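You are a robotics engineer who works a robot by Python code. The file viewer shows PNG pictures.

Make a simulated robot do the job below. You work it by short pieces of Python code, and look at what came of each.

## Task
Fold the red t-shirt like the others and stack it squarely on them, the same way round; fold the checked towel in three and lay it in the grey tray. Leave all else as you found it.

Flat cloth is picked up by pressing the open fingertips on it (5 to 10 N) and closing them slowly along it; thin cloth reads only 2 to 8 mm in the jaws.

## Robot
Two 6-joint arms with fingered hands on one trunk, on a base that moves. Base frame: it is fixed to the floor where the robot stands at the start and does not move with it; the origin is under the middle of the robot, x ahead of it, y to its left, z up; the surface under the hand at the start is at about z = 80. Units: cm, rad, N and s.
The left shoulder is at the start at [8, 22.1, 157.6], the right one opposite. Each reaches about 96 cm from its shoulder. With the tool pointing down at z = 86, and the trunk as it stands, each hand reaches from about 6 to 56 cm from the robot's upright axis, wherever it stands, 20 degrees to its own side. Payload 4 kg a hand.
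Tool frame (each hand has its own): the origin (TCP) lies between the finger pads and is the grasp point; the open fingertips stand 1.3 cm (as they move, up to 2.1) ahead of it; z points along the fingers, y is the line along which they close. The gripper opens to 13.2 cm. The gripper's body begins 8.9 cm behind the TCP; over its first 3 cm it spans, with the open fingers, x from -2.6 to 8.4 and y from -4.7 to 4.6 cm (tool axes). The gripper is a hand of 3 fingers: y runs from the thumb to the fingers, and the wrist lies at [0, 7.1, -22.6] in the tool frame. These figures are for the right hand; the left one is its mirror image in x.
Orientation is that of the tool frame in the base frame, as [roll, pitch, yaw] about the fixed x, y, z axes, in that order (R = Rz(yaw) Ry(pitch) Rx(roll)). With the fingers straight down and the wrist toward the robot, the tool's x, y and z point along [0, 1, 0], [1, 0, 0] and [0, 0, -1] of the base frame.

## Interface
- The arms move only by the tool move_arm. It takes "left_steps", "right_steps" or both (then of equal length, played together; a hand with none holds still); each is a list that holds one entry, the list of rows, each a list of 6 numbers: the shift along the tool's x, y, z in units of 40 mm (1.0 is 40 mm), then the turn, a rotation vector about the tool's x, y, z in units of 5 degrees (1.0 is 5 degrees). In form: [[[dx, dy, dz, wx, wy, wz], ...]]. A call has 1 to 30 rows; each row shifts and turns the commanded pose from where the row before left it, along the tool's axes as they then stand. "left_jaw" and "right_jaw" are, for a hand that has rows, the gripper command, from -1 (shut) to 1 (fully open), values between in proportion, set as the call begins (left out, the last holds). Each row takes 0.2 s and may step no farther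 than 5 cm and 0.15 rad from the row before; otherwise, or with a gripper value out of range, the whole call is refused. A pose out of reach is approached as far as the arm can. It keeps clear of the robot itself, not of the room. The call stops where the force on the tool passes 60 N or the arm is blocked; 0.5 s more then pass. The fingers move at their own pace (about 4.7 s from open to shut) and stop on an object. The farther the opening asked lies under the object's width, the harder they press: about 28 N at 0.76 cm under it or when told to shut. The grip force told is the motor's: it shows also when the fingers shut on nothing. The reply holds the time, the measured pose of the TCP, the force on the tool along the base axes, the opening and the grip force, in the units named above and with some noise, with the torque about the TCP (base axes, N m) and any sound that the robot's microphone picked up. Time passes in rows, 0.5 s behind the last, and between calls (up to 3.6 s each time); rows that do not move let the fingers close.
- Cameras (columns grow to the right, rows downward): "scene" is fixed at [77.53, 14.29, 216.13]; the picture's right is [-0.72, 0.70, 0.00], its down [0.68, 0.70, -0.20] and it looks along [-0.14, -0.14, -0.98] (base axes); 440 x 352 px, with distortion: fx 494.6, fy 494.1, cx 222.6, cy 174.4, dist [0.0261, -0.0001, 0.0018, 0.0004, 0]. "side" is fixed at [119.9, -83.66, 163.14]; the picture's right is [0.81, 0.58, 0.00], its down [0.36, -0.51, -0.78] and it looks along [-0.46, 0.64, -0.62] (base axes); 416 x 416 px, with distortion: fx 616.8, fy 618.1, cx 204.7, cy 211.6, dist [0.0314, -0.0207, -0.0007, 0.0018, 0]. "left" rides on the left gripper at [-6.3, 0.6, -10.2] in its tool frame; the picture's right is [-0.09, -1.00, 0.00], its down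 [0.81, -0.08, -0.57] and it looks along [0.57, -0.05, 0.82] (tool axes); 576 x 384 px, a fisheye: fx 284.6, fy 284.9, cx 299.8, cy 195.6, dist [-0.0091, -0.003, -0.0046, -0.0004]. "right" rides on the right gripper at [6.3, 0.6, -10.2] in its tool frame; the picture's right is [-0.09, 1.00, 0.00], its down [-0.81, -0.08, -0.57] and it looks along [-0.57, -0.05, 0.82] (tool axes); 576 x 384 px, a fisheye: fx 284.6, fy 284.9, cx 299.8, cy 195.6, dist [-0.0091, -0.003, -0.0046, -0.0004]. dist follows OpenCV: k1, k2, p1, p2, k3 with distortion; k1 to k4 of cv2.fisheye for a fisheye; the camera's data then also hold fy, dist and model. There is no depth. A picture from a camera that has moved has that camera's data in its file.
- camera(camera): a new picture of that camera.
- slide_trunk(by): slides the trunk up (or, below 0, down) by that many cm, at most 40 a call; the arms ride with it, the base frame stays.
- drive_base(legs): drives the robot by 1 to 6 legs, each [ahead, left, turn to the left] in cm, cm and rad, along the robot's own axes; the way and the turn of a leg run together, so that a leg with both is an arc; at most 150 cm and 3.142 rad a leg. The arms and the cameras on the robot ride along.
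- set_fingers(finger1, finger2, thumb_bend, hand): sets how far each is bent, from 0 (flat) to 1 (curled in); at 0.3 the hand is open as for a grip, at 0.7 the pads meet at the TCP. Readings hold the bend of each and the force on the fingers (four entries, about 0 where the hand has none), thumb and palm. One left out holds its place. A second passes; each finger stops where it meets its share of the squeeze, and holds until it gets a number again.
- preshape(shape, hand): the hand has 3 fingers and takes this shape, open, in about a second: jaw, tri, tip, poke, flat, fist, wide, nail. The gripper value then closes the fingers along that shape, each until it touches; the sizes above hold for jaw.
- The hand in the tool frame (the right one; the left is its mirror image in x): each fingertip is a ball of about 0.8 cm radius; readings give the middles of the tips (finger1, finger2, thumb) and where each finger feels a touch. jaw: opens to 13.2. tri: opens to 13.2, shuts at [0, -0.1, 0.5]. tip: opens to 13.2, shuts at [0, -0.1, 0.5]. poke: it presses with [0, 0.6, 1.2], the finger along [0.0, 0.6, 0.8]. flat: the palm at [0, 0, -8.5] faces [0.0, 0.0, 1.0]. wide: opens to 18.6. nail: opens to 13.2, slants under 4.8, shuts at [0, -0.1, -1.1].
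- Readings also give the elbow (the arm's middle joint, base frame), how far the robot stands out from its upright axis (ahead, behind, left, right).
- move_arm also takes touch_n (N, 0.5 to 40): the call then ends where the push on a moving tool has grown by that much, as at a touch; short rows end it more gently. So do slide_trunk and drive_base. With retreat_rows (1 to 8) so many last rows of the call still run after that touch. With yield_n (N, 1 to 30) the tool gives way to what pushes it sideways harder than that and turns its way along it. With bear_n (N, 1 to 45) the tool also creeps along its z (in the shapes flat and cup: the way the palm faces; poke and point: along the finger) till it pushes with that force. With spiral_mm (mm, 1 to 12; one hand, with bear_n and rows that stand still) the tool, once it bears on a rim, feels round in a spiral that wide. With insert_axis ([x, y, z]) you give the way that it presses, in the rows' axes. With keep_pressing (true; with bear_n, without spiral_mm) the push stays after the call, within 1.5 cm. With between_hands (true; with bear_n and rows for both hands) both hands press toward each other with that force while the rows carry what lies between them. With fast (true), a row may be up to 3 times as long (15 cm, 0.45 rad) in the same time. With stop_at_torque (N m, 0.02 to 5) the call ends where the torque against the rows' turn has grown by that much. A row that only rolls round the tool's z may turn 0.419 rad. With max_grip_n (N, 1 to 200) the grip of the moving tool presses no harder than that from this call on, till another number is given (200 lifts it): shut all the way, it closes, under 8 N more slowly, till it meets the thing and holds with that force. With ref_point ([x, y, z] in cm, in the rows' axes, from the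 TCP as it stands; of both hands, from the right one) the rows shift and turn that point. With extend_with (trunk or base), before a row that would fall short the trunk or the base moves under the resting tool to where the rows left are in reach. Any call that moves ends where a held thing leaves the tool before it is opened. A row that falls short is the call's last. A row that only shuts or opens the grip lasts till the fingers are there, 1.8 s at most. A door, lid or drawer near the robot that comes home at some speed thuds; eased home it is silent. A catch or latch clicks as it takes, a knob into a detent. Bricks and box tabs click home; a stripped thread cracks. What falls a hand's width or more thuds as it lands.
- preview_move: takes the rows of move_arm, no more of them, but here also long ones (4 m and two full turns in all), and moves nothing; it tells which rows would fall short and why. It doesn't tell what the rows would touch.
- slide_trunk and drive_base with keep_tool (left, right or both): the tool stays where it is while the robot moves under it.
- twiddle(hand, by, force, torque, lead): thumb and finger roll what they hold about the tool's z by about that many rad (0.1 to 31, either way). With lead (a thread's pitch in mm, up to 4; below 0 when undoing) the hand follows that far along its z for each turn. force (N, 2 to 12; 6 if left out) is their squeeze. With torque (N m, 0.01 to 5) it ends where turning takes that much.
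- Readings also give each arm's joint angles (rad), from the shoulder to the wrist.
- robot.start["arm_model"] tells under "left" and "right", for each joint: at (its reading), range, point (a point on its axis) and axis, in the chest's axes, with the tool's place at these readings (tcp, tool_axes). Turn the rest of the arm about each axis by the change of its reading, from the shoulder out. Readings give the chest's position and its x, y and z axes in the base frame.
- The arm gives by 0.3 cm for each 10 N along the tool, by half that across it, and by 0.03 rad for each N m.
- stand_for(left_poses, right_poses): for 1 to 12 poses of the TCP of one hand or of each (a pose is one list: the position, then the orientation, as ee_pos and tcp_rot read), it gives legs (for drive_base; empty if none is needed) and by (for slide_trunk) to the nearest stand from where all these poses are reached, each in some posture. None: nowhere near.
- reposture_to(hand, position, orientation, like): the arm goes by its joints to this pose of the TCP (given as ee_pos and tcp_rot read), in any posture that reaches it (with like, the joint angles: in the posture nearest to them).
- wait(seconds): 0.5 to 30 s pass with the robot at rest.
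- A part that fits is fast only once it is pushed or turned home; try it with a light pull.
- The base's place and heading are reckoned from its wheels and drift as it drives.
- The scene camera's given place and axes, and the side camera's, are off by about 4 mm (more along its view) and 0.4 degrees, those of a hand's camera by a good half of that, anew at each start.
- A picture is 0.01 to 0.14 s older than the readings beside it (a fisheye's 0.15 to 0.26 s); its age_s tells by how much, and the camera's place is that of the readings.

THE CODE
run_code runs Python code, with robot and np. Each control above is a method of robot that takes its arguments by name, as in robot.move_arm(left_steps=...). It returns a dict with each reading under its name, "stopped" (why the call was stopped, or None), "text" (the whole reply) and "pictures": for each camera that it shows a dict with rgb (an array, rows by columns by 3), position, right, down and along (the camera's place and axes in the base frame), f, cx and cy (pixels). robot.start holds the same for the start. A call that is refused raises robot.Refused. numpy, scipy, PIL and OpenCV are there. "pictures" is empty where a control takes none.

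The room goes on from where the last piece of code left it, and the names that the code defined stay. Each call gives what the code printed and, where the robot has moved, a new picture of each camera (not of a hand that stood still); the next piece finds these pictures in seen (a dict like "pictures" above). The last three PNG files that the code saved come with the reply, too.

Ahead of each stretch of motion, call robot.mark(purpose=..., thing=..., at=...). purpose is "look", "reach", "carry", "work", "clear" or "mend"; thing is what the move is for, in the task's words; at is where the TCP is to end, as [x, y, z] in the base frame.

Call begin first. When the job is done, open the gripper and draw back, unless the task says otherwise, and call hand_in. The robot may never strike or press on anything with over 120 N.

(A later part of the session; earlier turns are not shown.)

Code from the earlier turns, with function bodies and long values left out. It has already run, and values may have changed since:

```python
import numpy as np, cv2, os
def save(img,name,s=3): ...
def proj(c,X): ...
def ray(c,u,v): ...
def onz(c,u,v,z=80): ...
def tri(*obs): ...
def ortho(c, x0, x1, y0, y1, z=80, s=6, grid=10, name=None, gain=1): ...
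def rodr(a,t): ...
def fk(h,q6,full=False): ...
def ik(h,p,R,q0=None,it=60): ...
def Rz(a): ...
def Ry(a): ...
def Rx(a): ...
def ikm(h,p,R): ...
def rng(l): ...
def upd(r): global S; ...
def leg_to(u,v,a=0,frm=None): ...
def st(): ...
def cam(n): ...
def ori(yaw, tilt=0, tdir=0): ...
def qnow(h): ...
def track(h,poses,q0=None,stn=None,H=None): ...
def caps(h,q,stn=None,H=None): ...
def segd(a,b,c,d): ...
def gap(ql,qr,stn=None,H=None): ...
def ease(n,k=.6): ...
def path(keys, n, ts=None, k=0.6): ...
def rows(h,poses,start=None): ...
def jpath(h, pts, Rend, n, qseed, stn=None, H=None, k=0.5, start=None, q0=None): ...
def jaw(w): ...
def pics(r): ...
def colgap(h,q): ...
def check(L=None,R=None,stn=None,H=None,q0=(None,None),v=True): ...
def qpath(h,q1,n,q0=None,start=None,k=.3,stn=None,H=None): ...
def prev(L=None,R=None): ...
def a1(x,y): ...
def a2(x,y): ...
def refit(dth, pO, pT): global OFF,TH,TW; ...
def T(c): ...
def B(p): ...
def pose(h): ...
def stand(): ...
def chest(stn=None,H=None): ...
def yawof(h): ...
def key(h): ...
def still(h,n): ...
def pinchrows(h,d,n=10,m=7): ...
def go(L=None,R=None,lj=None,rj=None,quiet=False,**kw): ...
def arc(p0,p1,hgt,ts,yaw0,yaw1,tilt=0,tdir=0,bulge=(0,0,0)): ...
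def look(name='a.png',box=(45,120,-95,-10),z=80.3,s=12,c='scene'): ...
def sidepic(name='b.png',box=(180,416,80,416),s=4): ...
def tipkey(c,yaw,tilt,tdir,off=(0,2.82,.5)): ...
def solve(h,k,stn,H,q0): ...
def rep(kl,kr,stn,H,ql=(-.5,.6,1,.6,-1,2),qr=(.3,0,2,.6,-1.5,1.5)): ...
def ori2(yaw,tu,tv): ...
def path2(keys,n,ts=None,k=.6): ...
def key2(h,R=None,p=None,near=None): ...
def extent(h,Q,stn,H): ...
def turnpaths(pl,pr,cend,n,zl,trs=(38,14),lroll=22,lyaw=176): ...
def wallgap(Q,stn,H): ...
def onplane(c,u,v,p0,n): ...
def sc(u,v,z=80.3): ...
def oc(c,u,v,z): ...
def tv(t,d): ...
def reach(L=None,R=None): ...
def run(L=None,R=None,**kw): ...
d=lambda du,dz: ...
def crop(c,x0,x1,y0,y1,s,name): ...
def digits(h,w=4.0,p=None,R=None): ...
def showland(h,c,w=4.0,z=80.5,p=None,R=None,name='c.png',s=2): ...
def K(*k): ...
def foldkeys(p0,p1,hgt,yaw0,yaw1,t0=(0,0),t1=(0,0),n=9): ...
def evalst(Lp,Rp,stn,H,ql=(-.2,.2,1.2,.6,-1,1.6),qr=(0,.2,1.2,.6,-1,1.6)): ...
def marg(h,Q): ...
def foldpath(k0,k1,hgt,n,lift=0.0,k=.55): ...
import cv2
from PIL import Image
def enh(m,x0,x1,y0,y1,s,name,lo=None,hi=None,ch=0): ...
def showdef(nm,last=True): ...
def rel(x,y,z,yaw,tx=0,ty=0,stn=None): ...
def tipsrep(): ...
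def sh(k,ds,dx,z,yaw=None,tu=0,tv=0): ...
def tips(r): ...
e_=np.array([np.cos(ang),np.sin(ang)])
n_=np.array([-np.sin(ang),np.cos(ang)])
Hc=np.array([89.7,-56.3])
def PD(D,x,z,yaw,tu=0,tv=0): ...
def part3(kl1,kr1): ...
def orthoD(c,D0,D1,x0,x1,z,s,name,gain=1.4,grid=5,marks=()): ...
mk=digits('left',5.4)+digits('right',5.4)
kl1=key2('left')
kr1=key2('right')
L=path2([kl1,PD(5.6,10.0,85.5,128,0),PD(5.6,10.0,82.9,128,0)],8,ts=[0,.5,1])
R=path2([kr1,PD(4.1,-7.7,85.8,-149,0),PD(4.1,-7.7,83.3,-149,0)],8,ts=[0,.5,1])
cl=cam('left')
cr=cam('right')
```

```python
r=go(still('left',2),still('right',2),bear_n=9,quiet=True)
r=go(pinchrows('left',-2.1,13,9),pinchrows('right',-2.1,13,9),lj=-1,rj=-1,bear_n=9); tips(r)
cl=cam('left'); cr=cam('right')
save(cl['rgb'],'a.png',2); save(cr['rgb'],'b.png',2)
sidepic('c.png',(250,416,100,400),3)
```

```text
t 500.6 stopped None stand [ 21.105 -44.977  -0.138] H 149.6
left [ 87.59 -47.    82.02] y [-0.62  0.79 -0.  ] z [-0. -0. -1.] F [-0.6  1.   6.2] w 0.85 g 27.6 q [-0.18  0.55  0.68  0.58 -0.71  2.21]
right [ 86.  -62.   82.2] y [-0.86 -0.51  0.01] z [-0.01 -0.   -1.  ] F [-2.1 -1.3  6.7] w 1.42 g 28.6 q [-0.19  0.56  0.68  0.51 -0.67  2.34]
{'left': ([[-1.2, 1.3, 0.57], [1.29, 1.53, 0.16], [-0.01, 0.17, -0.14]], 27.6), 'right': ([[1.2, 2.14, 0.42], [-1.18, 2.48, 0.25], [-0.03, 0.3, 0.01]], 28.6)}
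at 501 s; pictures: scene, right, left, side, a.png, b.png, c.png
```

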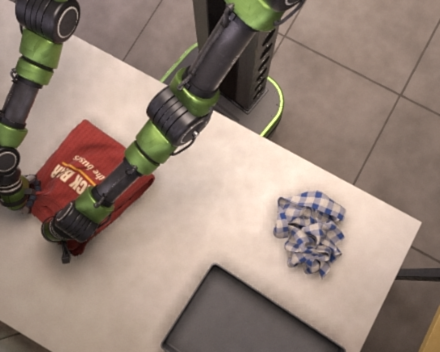

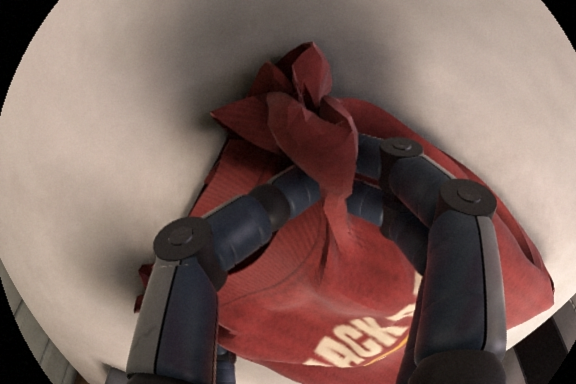

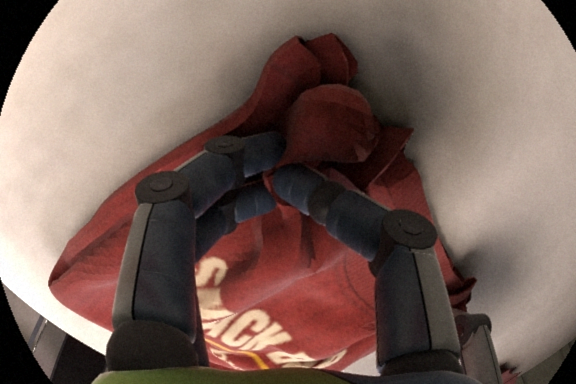

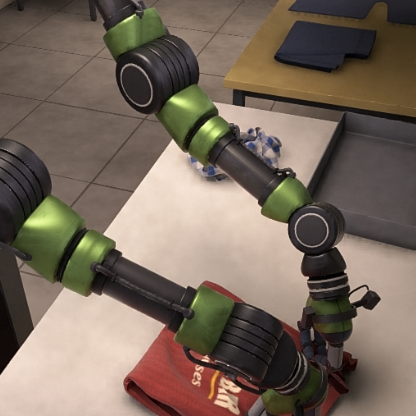

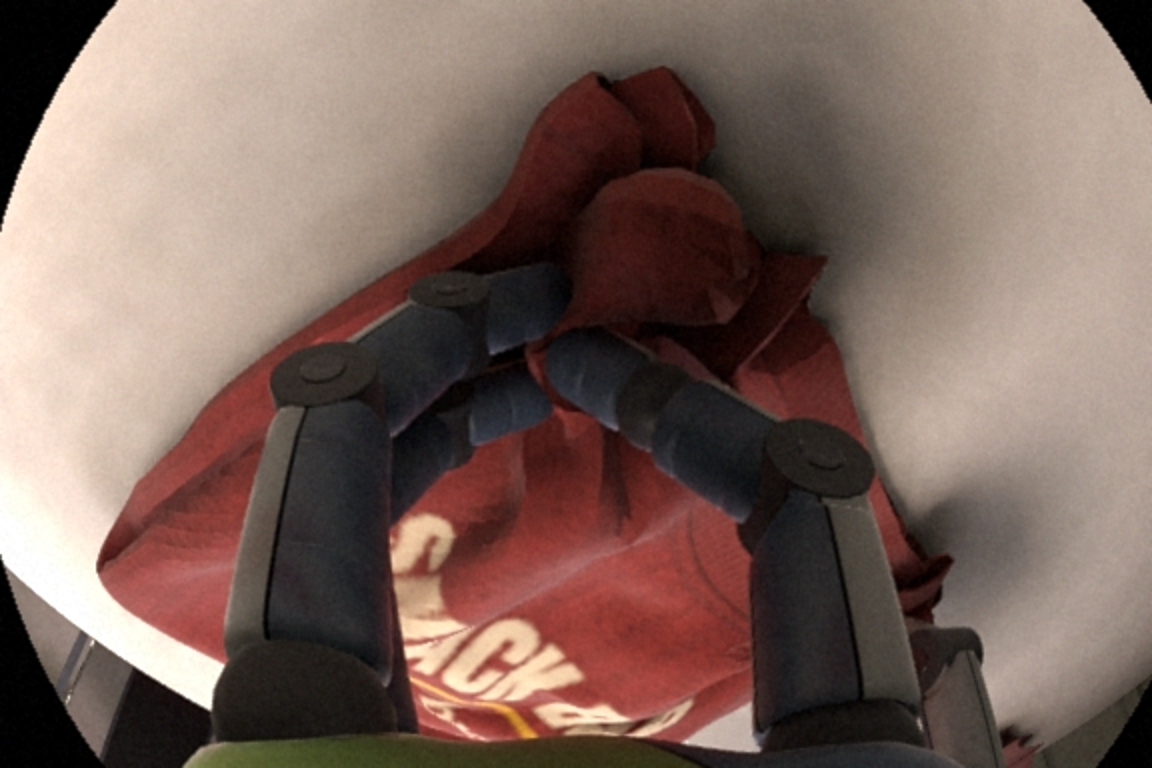

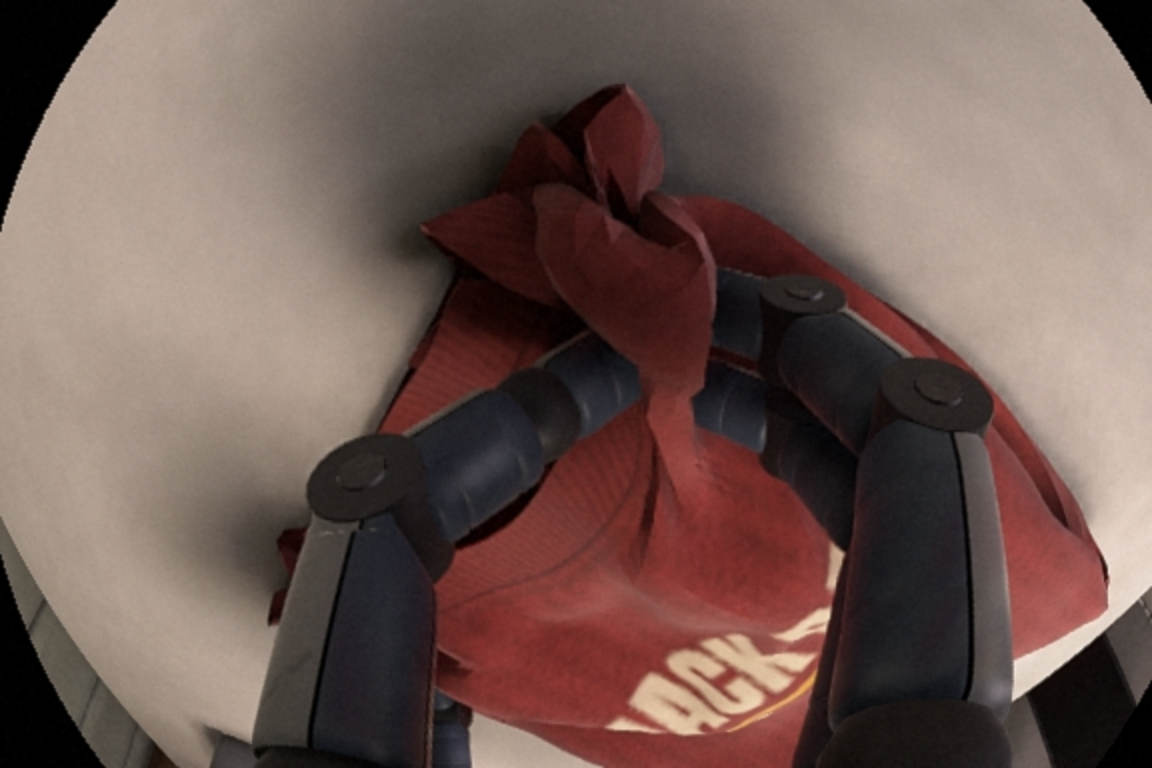

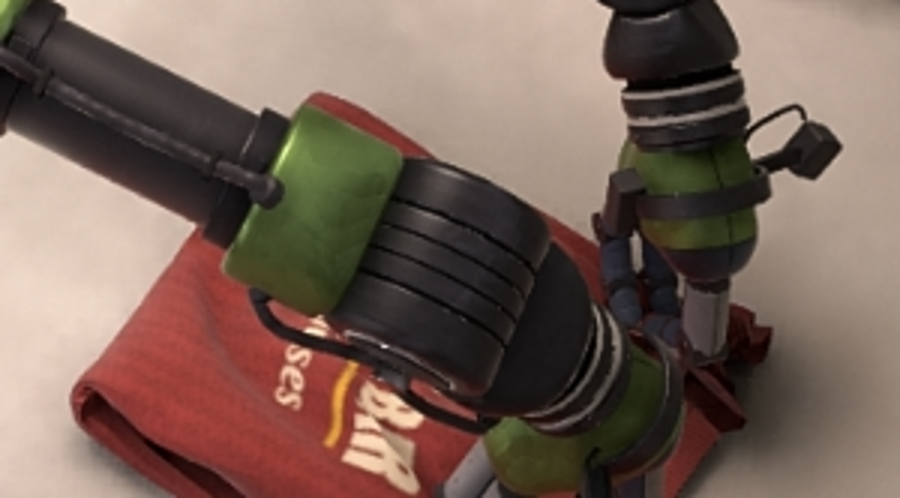

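```python
def toD(p): d=np.array(p[:2])-Hc; return round(float(-d@e_),2),round(float(d@n_),2)
kl0=key2('left'); kr0=key2('right'); print(toD(kl0),toD(kr0))
L=path2([kl0,sh(kl0,-0.5,0,85.5),sh(kl0,-4,0,94,126)],10,ts=[0,.35,1])
R=path2([kr0,sh(kr0,-0.5,0,85.7),sh(kr0,-4,0,94.2,-147)],10,ts=[0,.35,1])
robot.mark(purpose='carry',thing='folded red t-shirt onto the stack',at=B([77,-110,86]))
r=run(L,R); tips(r)
cl=cam('left'); cr=cam('right')
save(cl['rgb'],'a.png',2); save(cr['rgb'],'b.png',2)
sidepic('c.png',(200,416,100,400),3)
```

```text
(3.92, 8.69) (2.49, -6.33)
left err 0.01 margin [1.68 1.49 0.63 2.28 0.86 0.54] maxdq 0.1 elbow z 116 qend [-0.18  0.34  1.37  0.42 -1.15  2.46] step 1.8 0.008
right err 0.01 margin [1.67 1.5  0.63 2.35 0.9  0.44] maxdq 0.1 elbow z 116 qend [-0.2   0.35  1.37  0.36 -1.11  2.57] step 1.8 0.008
gap 5.9
column [np.float64(16.0), np.float64(16.1)]
t 503.2 stopped None stand [ 21.105 -44.977  -0.138] H 149.59
left [ 83.53 -46.2   93.8 ] y [-0.59  0.81  0.  ] z [ 0.  0. -1.] F [-0.7 -0.5  0. ] w 0.75 g 28.1 q [-0.19  0.32  1.4   0.41 -1.15  2.47]
right [ 81.91 -61.16  93.87] y [-0.84 -0.55 -0.01] z [ 0.01  0.   -1.  ] F [ 0.5 -0.4 -0.7] w 1.35 g 27.8 q [-0.2   0.32  1.4   0.36 -1.11  2.57]
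{'left': ([[-1.2, 1.3, 0.57], [1.2, 1.47, 0.13], [0.05, 0.3, -0.06]], 28.1), 'right': ([[1.2, 2.14, 0.42], [-1.17, 2.44, 0.42], [-0.03, 0.3, 0.01]], 27.8)}
at 503 s; pictures: scene, right, left, side, a.png, b.png, c.png
```

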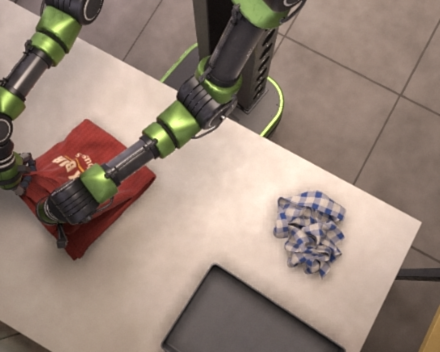

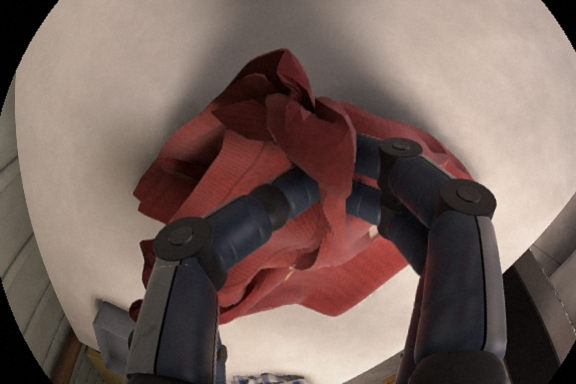

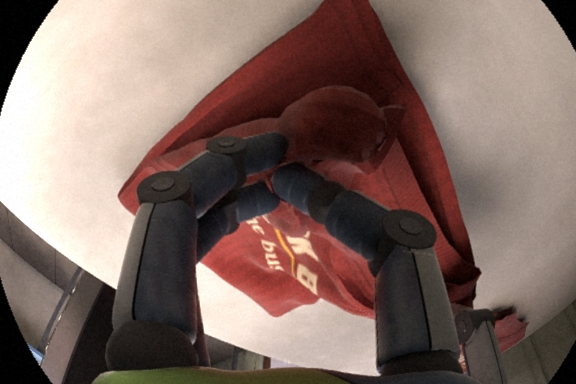

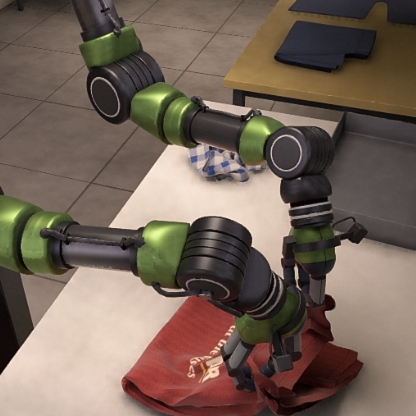

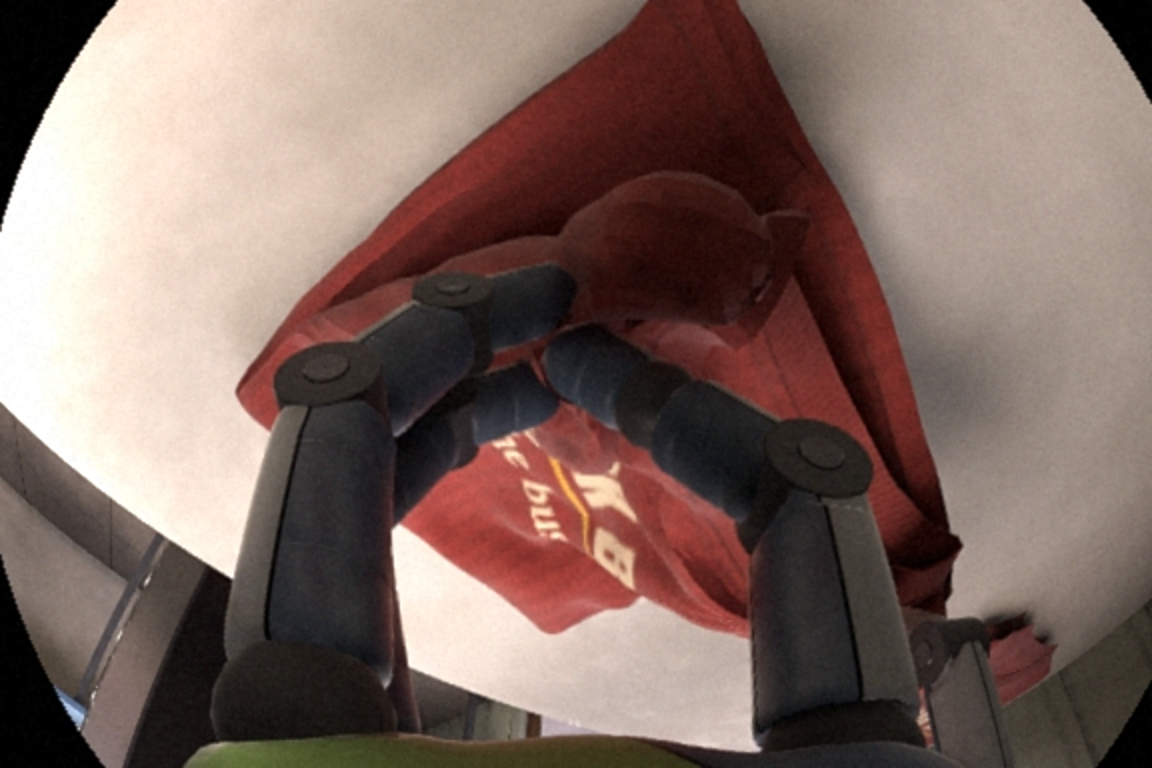

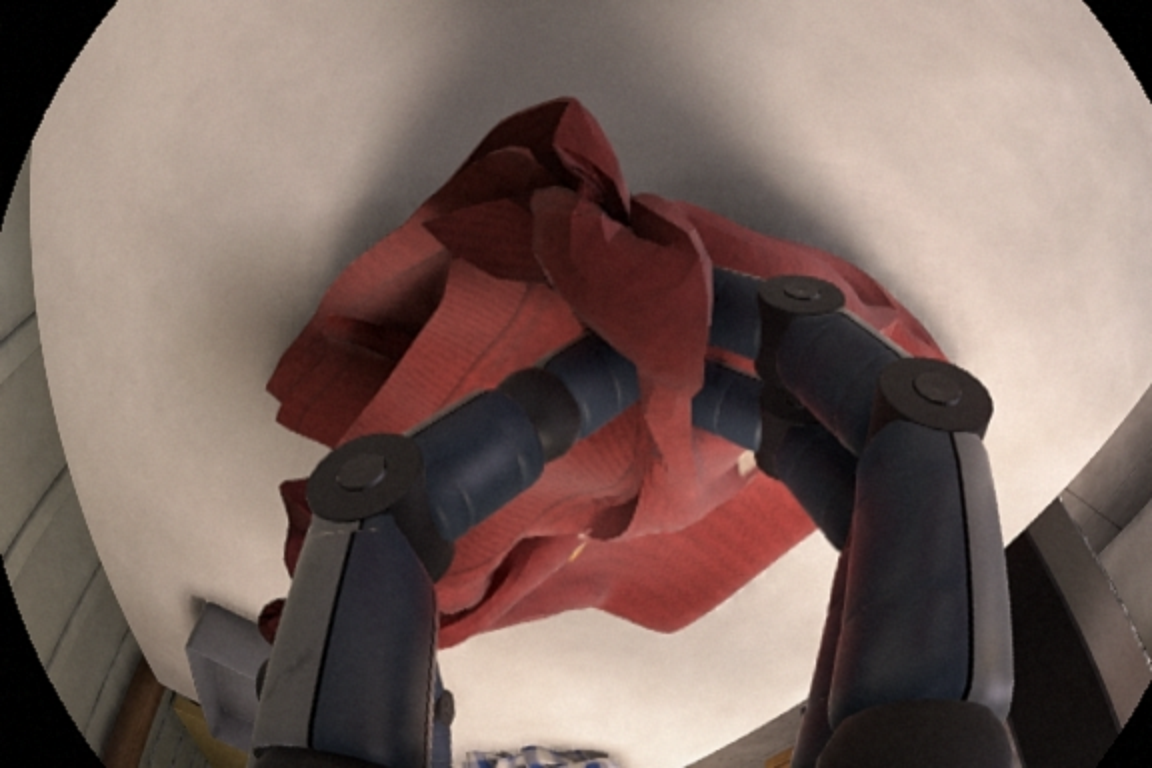

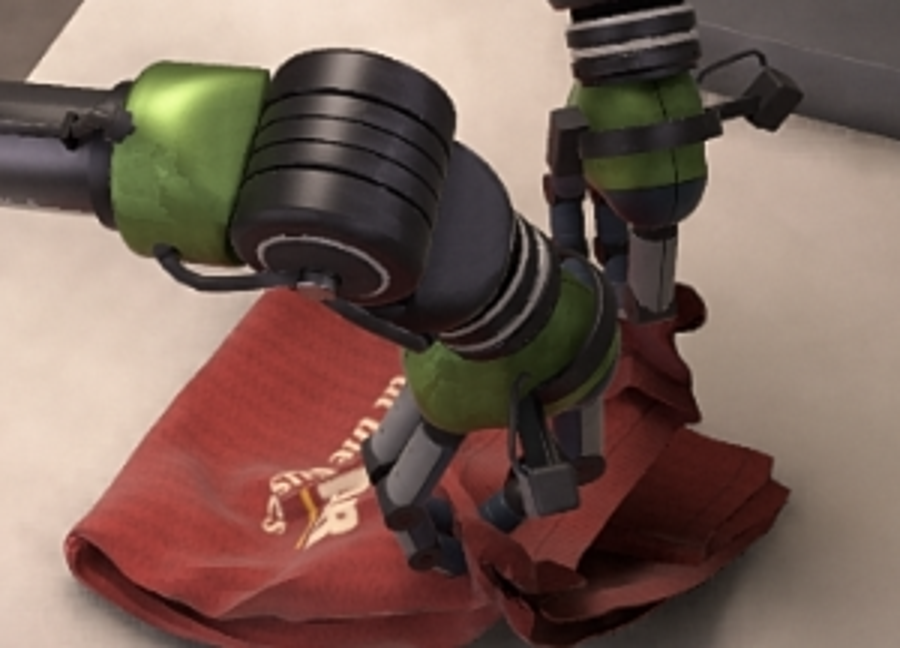

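```python
kl1=key2('left'); kr1=key2('right')
robot.mark(purpose='mend',thing='folded red t-shirt, left hem corner',at=B(PD(4,10,82,0)[:3]))
L=path2([kl1,sh(kl0,-1.0,-0.2,87.5,126),sh(kl0,0,-0.4,83.6,126)],9,ts=[0,.6,1])
R=path2([kr1,sh(kr0,-1.0,0,87.5,-148),sh(kr0,0,0,83.3,-149)],9,ts=[0,.6,1])
r=run(L,R,quiet=True)
kl2=key2('left')
L=path2([kl2,sh(kl2,-0.4,0.5,83.8,124),sh(kl2,-0.8,1.3,85,112),PD(5.5,11,88.5,88,0,-3)],16,ts=[0,.45,.65,1],k=.3)
r=run(L,None,lj=jaw(7)); 
cl=cam('left'); cr=cam('right')
save(cl['rgb'],'a.png',2); orthoD(cl,-8,18,-10,22,81.5,28,'b.png',marks=digits('left',5))
sidepic('c.png',(200,416,100,400),3)
```

```text
left err 0.0 margin [1.68 1.49 0.71 2.3  0.89 0.55] maxdq 0.09 elbow z 116 qend [-0.18  0.54  0.74  0.57 -0.77  2.21] step 1.6 0.001
right err 0.0 margin [1.67 1.5  0.69 2.37 0.93 0.45] maxdq 0.09 elbow z 116 qend [-0.19  0.55  0.72  0.49 -0.7   2.36] step 1.7 0.005
gap 5.5
column [np.float64(16.0), np.float64(16.1)]
left err 0.01 margin [1.68 1.6  0.71 2.1  0.67 0.78] maxdq 0.09 elbow z 119 qend [-0.07  0.56  0.84  0.76 -1.34  1.59] step 0.7 0.093
gap 5.5
column [np.float64(17.8)]
t 510.4 stopped None stand [ 21.105 -44.977  -0.138] H 149.6
left [ 86.57 -44.41  88.44] y [ 0.04  1.   -0.05] z [-0.01 -0.05 -1.  ] F [-0.2 -0.7 -0.3] w 7.07 g 0.1 q [-0.07  0.55  0.88  0.76 -1.35  1.6 ]
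right [ 86.01 -62.    83.32] y [-0.86 -0.52  0.  ] z [ 0. -0. -1.] F [ 0.1 -0.   1.6] w 1.34 g 28.1 q [-0.19  0.52  0.78  0.48 -0.72  2.38]
at 510 s; pictures: scene, right, left, side, a.png, b.png, c.png
```

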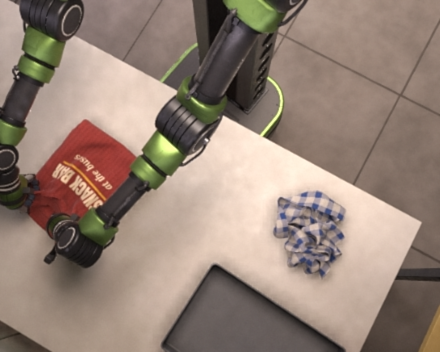

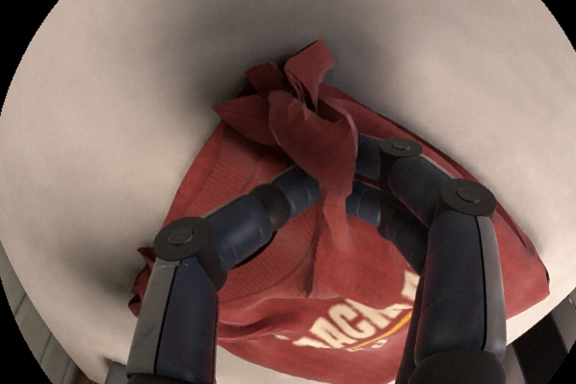

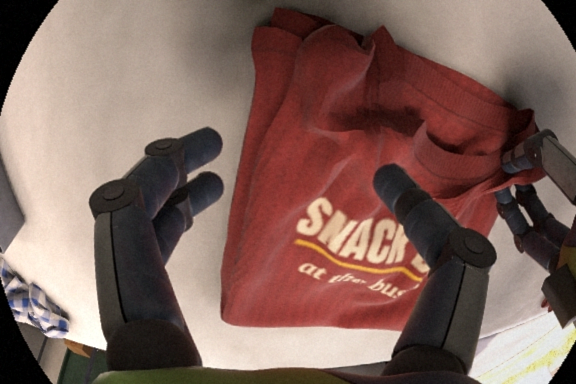

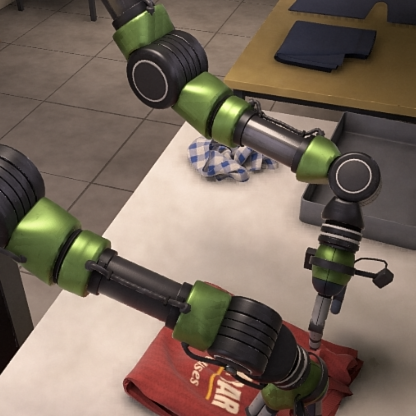

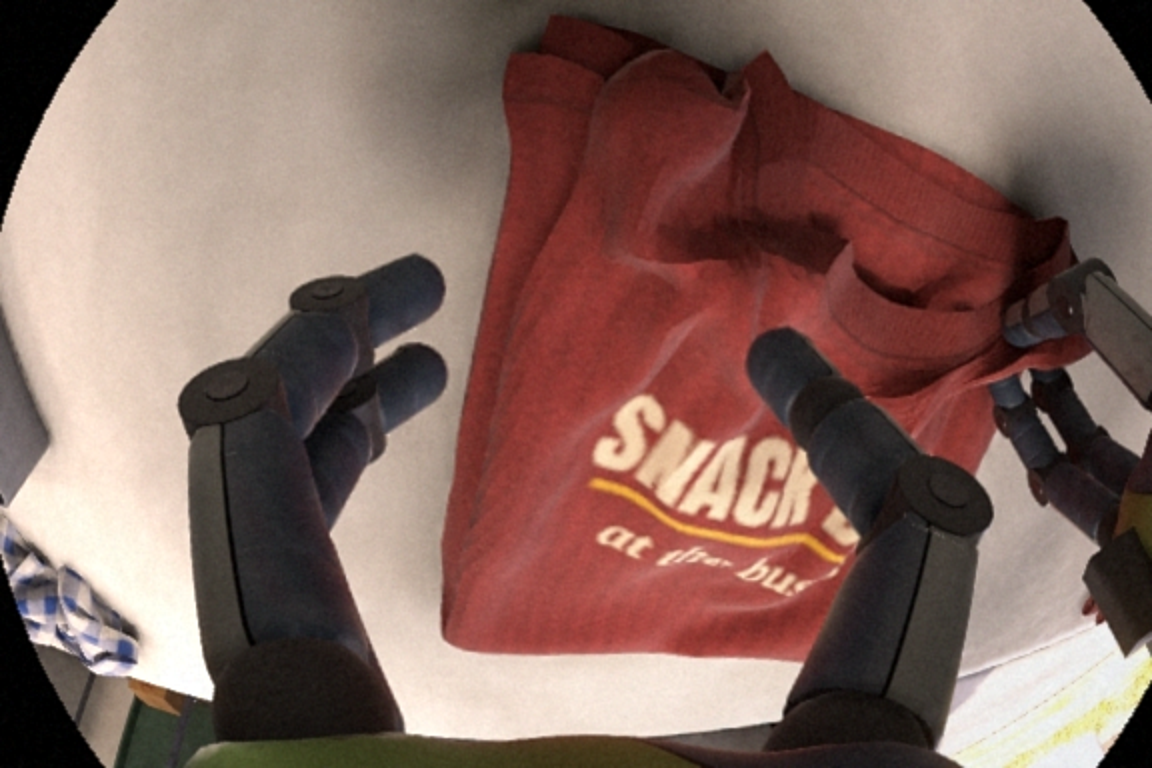

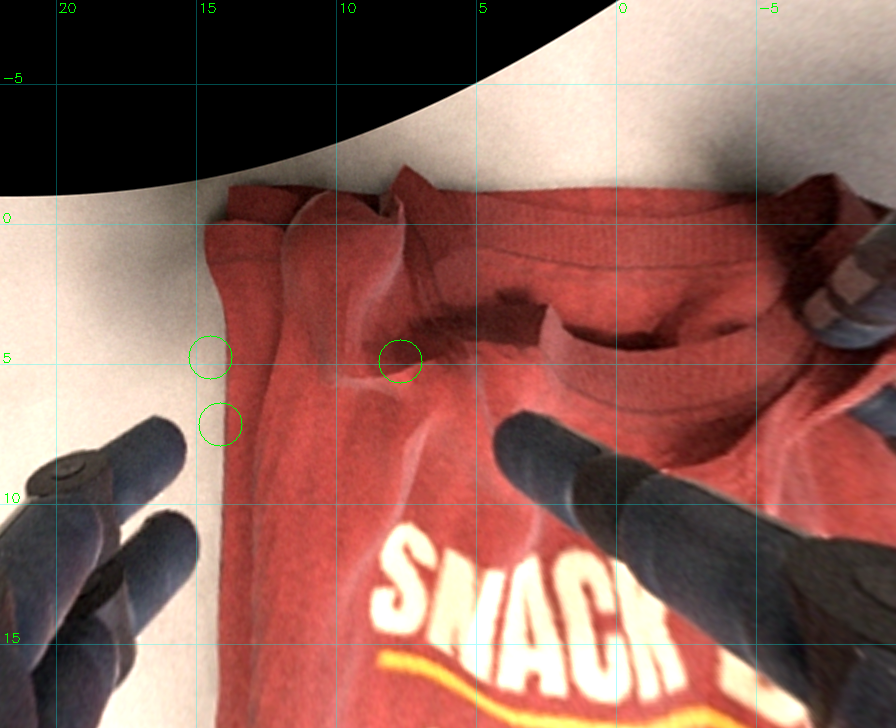

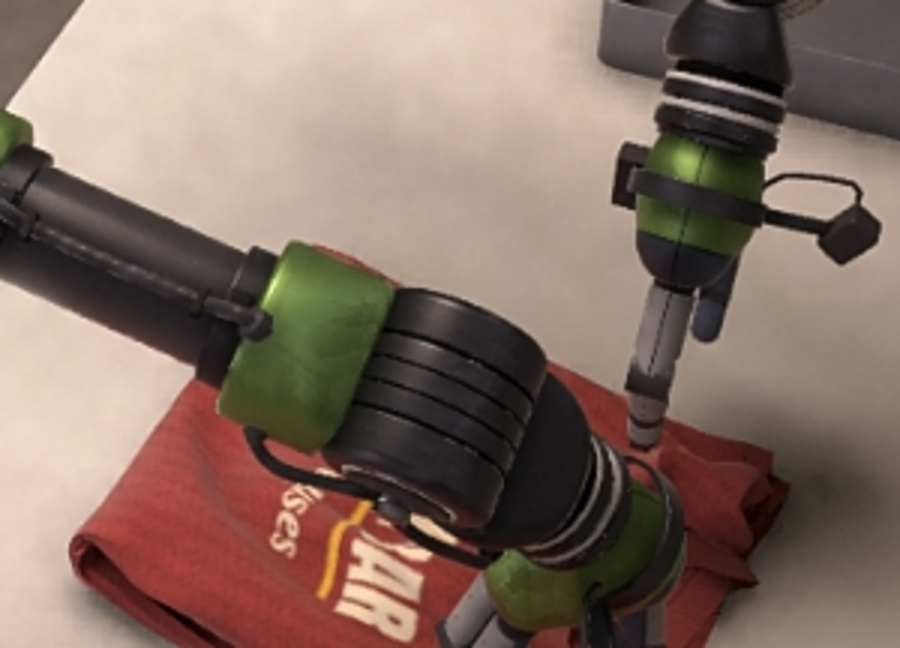

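```python
kl1=key2('left')
kp=PD(3.9,11.5,82.7,81,0,-6)
print([toD(d)+(round(d[2],2),) for d in digits('left',4.0,*K(*kp))])
L=path2([kl1,PD(3.9,11.7,85.5,81,0,-6),kp],9,ts=[0,.55,1])
r=run(L,None,lj=jaw(4.0),quiet=True)
r=go(still('left',7),None,bear_n=9)
cl=cam('left'); save(cl['rgb'],'a.png',2); print(r['left_fingertips'])
sidepic('c.png',(280,416,220,400),5)
```

```text
[(5.22, 14.23, np.float64(81.91)), (2.83, 14.33, np.float64(81.9)), (3.78, 8.63, np.float64(82.6))]
left err 1.93 margin [1.8  1.28 0.06 1.96 0.67 1.46] maxdq 0.22 elbow z 121 qend [-0.04  0.87  0.1   0.9  -1.12  1.12] step 0.9 0.036
gap 9.9
column [np.float64(18.8)]
Traceback (most recent call last):
  File "code189", line 5, in <module>
    r=run(L,None,lj=jaw(4.0),quiet=True)
  File "code69", line 9, in run
    check(L,R); reach(L,R); return go(L,R,**kw)
                ~~~~~^^^^^
  File "code69", line 7, in reach
    if 'every row is in reach' not in t: raise Exception(t[:900])
                                         ^^^^^^^^^^^^^^^^^^^^^^^^
Exception: left hand would fall short: row 6, 7, 8 (row 6: the arm is stretched; short by 0.7 cm and 0.0 rad; the last pose is in reach with the trunk moved by -15.0 cm; with extend_with the robot looks for a place from which the rows are in reach)
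left fingertips at the last pose, as now bent (base frame): [[97.6, -11.0, 81.8], [95.3, -11.3, 81.8], [97.7, -19.7, 82.8]]
at 510 s; pictures: scene, side
```

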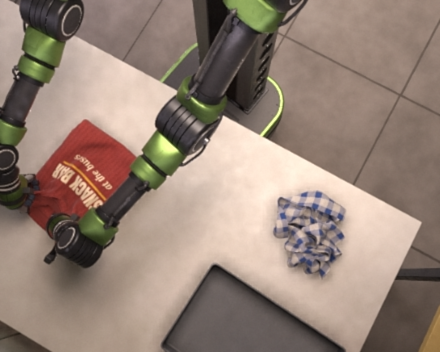

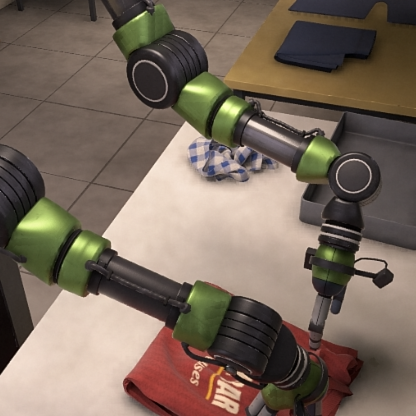

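```python
r=upd(robot.slide_trunk(by=-7,keep_tool='both')); st()
kl1=key2('left')
L=path2([kl1,PD(3.9,11.7,85.5,81,0,-6),kp],9,ts=[0,.55,1])
r=run(L,None,lj=jaw(4.0),quiet=True)
r=go(still('left',7),None,bear_n=9)
cl=cam('left'); save(cl['rgb'],'a.png',2); print(r['left_fingertips'])
sidepic('c.png',(280,416,220,400),5)
```

```text
t 512.3 stopped None stand [ 21.105 -44.977  -0.138] H 142.6
left [ 86.59 -44.45  88.53] y [ 0.04  1.   -0.05] z [-0.01 -0.05 -1.  ] F [-0.3 -0.4  0.1] w 7.07 g 0.2 q [-0.07  0.51  1.15  0.74 -1.52  1.76]
right [ 86.01 -62.    83.38] y [-0.86 -0.52  0.  ] z [ 0. -0. -1.] F [-0.4 -0.5  1.3] w 1.34 g 27.9 q [-0.19  0.45  1.11  0.38 -0.95  2.52]
left err 0.02 margin [1.8  1.49 0.64 2.04 0.49 1.29] maxdq 0.07 elbow z 112 qend [-0.04  0.67  0.68  0.82 -1.4   1.43] step 0.9 0.036
gap 9.8
column [np.float64(18.4)]
t 516.0 stopped None stand [ 21.105 -44.977  -0.138] H 142.62
left [ 88.22 -44.34  81.81] y [ 0.16  0.98 -0.11] z [-0.02 -0.11 -0.99] F [-0.8  0.7  8.6] w 4.03 g 0.1 q [-0.04  0.67  0.65  0.82 -1.39  1.41]
right [ 85.96 -61.97  83.38] y [-0.86 -0.52 -0.  ] z [ 0. -0. -1.] F [-0.  -0.7  1.2] w 1.34 g 28.2 q [-0.19  0.45  1.1   0.38 -0.95  2.52]
[[-1.2, 2.81, 0.49], [1.28, 2.79, 0.53], [0.02, -2.88, 0.34]]
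at 516 s; pictures: scene, left, side, a.png, c.png
```

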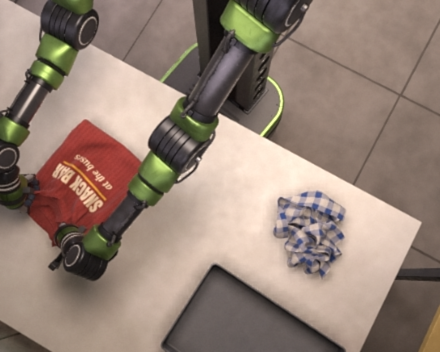

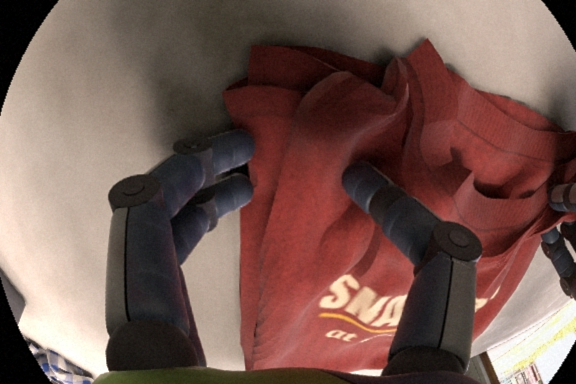

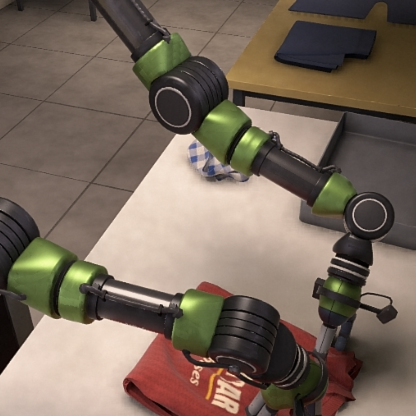

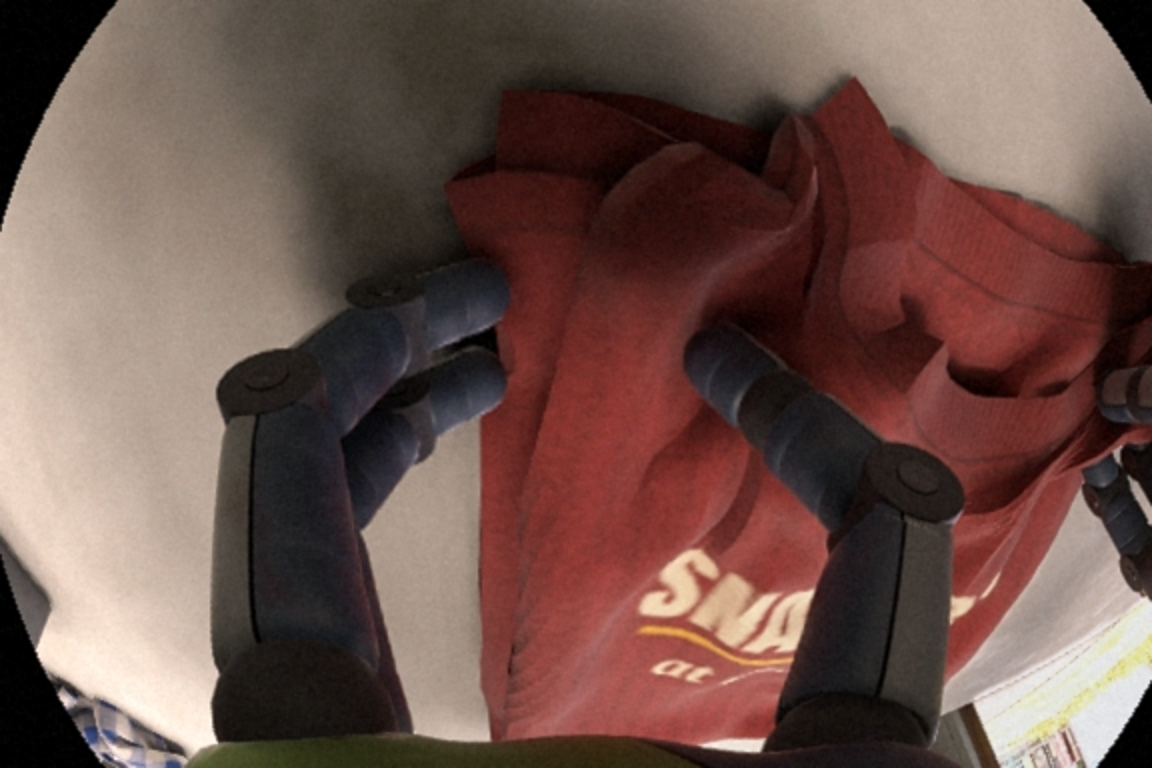

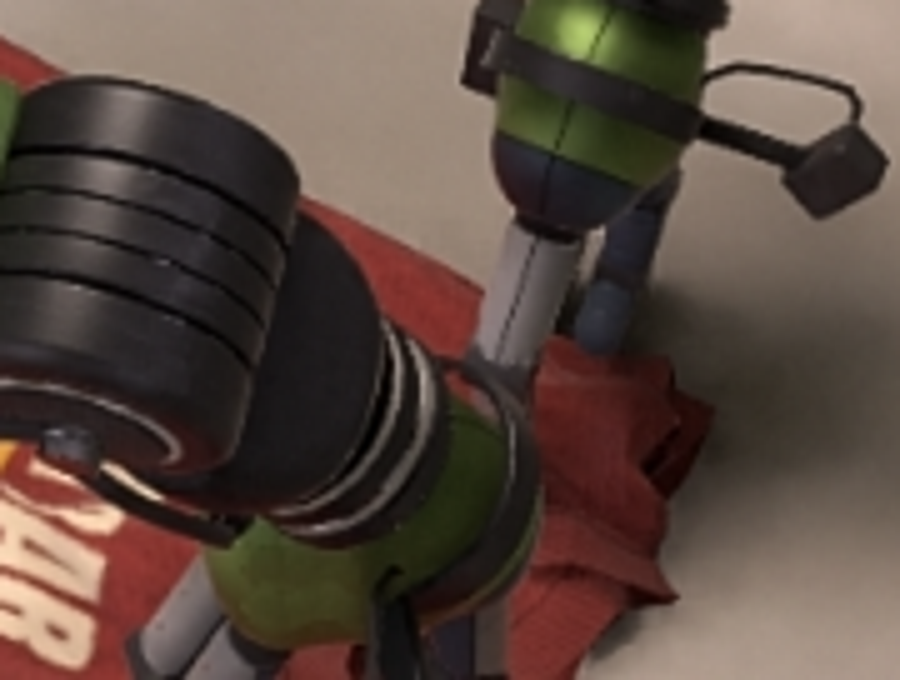

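```python
r=go(pinchrows('left',-1.7,11,7),None,lj=-1,bear_n=9); tips(r)
cl=cam('left'); save(cl['rgb'],'a.png',2)
sidepic('c.png',(280,416,220,400),5)
```

```text
t 518.9 stopped None stand [ 21.105 -44.977  -0.138] H 142.6
left [ 88.02 -45.98  81.86] y [ 0.16  0.98 -0.11] z [-0.02 -0.1  -0.99] F [-0.1  1.5  6.6] w 0.96 g 24.0 q [-0.07  0.68  0.65  0.83 -1.36  1.43]
right [ 85.98 -61.98  83.38] y [-0.86 -0.52 -0.  ] z [ 0. -0. -1.] F [-0.  -0.8  0.9] w 1.34 g 28.2 q [-0.19  0.45  1.1   0.38 -0.95  2.52]
{'left': ([[-1.23, 0.43, 0.64], [1.26, 0.75, 0.57], [-0.02, -2.24, 0.42]], 24.0), 'right': ([[1.2, 2.14, 0.42], [-1.17, 2.44, 0.42], [-0.03, 0.3, 0.01]], 28.2)}
at 521 s; pictures: scene, left, side, a.png, c.png
```

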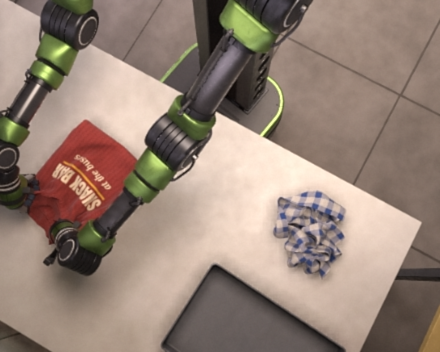

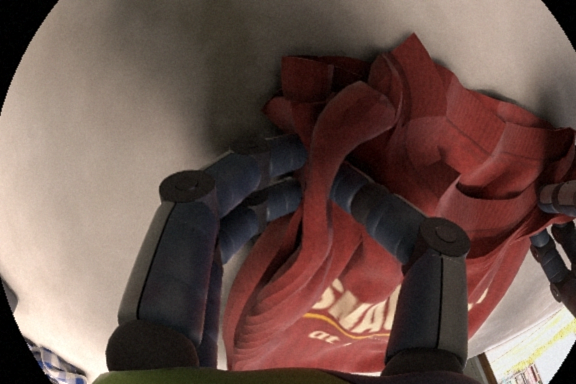

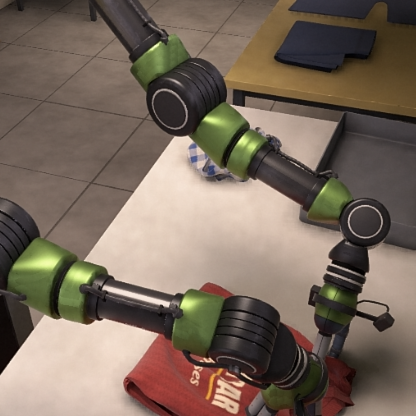

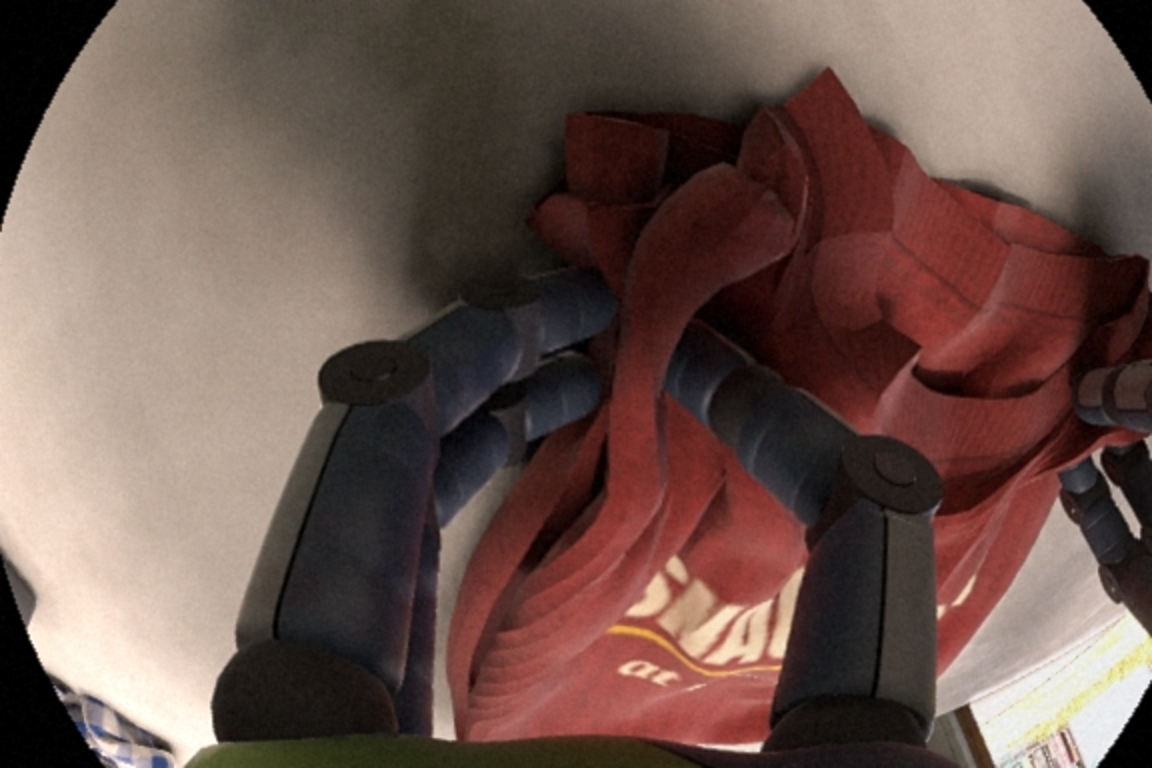

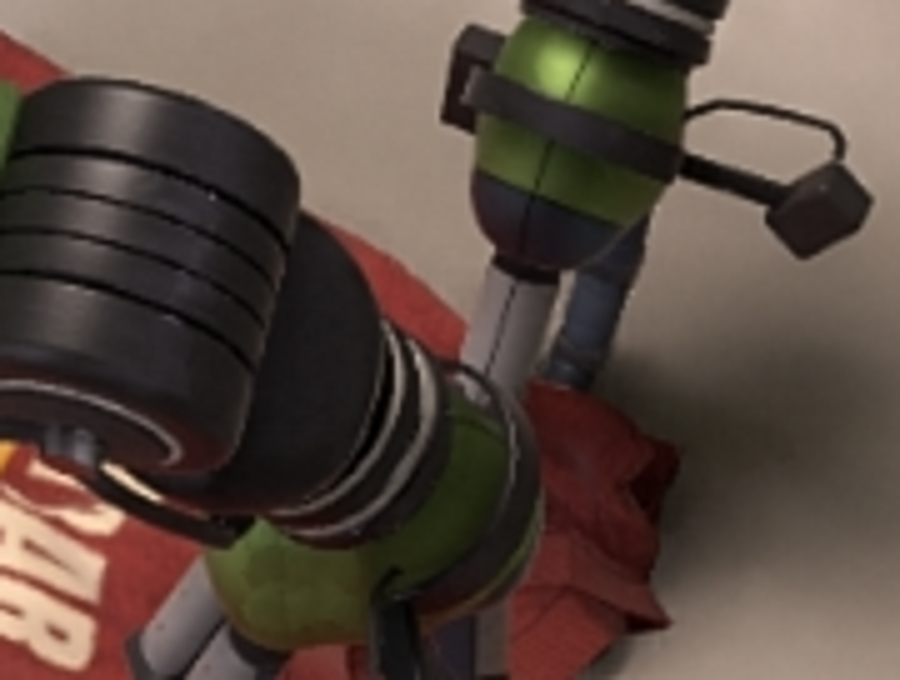

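```python
kl0=key2('left'); kr0=key2('right'); print(toD(kl0),toD(kr0))
L=path2([kl0,sh(kl0,-0.5,0.4,85.5,82,0,-4),sh(kl0,-4.5,0.8,94,88,0,0)],11,ts=[0,.35,1])
R=path2([kr0,sh(kr0,-0.5,0,85.9),sh(kr0,-4.5,0,94.2,-145)],11,ts=[0,.35,1])
robot.mark(purpose='carry',thing='folded red t-shirt onto the stack',at=B([77,-110,86]))
r=run(L,R); tips(r)
cl=cam('left'); cr=cam('right')
save(cl['rgb'],'a.png',2); save(cr['rgb'],'b.png',2)
sidepic('c.png',(200,416,100,400),3)
```

```text
(3.71, 9.78) (2.51, -6.3)
left err 0.01 margin [1.77 1.48 0.6  2.04 0.35 1.09] maxdq 0.09 elbow z 111 qend [-0.1   0.45  1.4   0.68 -1.66  1.91] step 1.7 0.023
right err 0.01 margin [1.67 1.51 1.01 2.48 0.7  0.4 ] maxdq 0.07 elbow z 109 qend [-0.2   0.36  1.55  0.36 -1.31  2.61] step 1.6 0.014
gap 7.7
column [np.float64(17.4), np.float64(16.2)]
t 524.4 stopped None stand [ 21.105 -44.977  -0.138] H 142.6
left [ 83.61 -44.35  93.65] y [0.03 1.   0.  ] z [-0.  0. -1.] F [ 0.2 -0.7 -0.8] w 0.94 g 27.7 q [-0.11  0.44  1.42  0.68 -1.66  1.92]
right [ 81.62 -61.06  94.13] y [-0.82 -0.57  0.  ] z [-0. -0. -1.] F [ 0.6 -0.8 -0.8] w 1.34 g 28.6 q [-0.2   0.35  1.57  0.35 -1.32  2.61]
{'left': ([[-1.15, 0.33, 0.54], [1.2, 0.32, 0.52], [-0.02, -1.81, 0.14]], 27.7), 'right': ([[1.2, 2.14, 0.42], [-1.17, 2.44, 0.42], [-0.03, 0.3, 0.01]], 28.6)}
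at 525 s; pictures: scene, right, left, side, a.png, b.png, c.png
```

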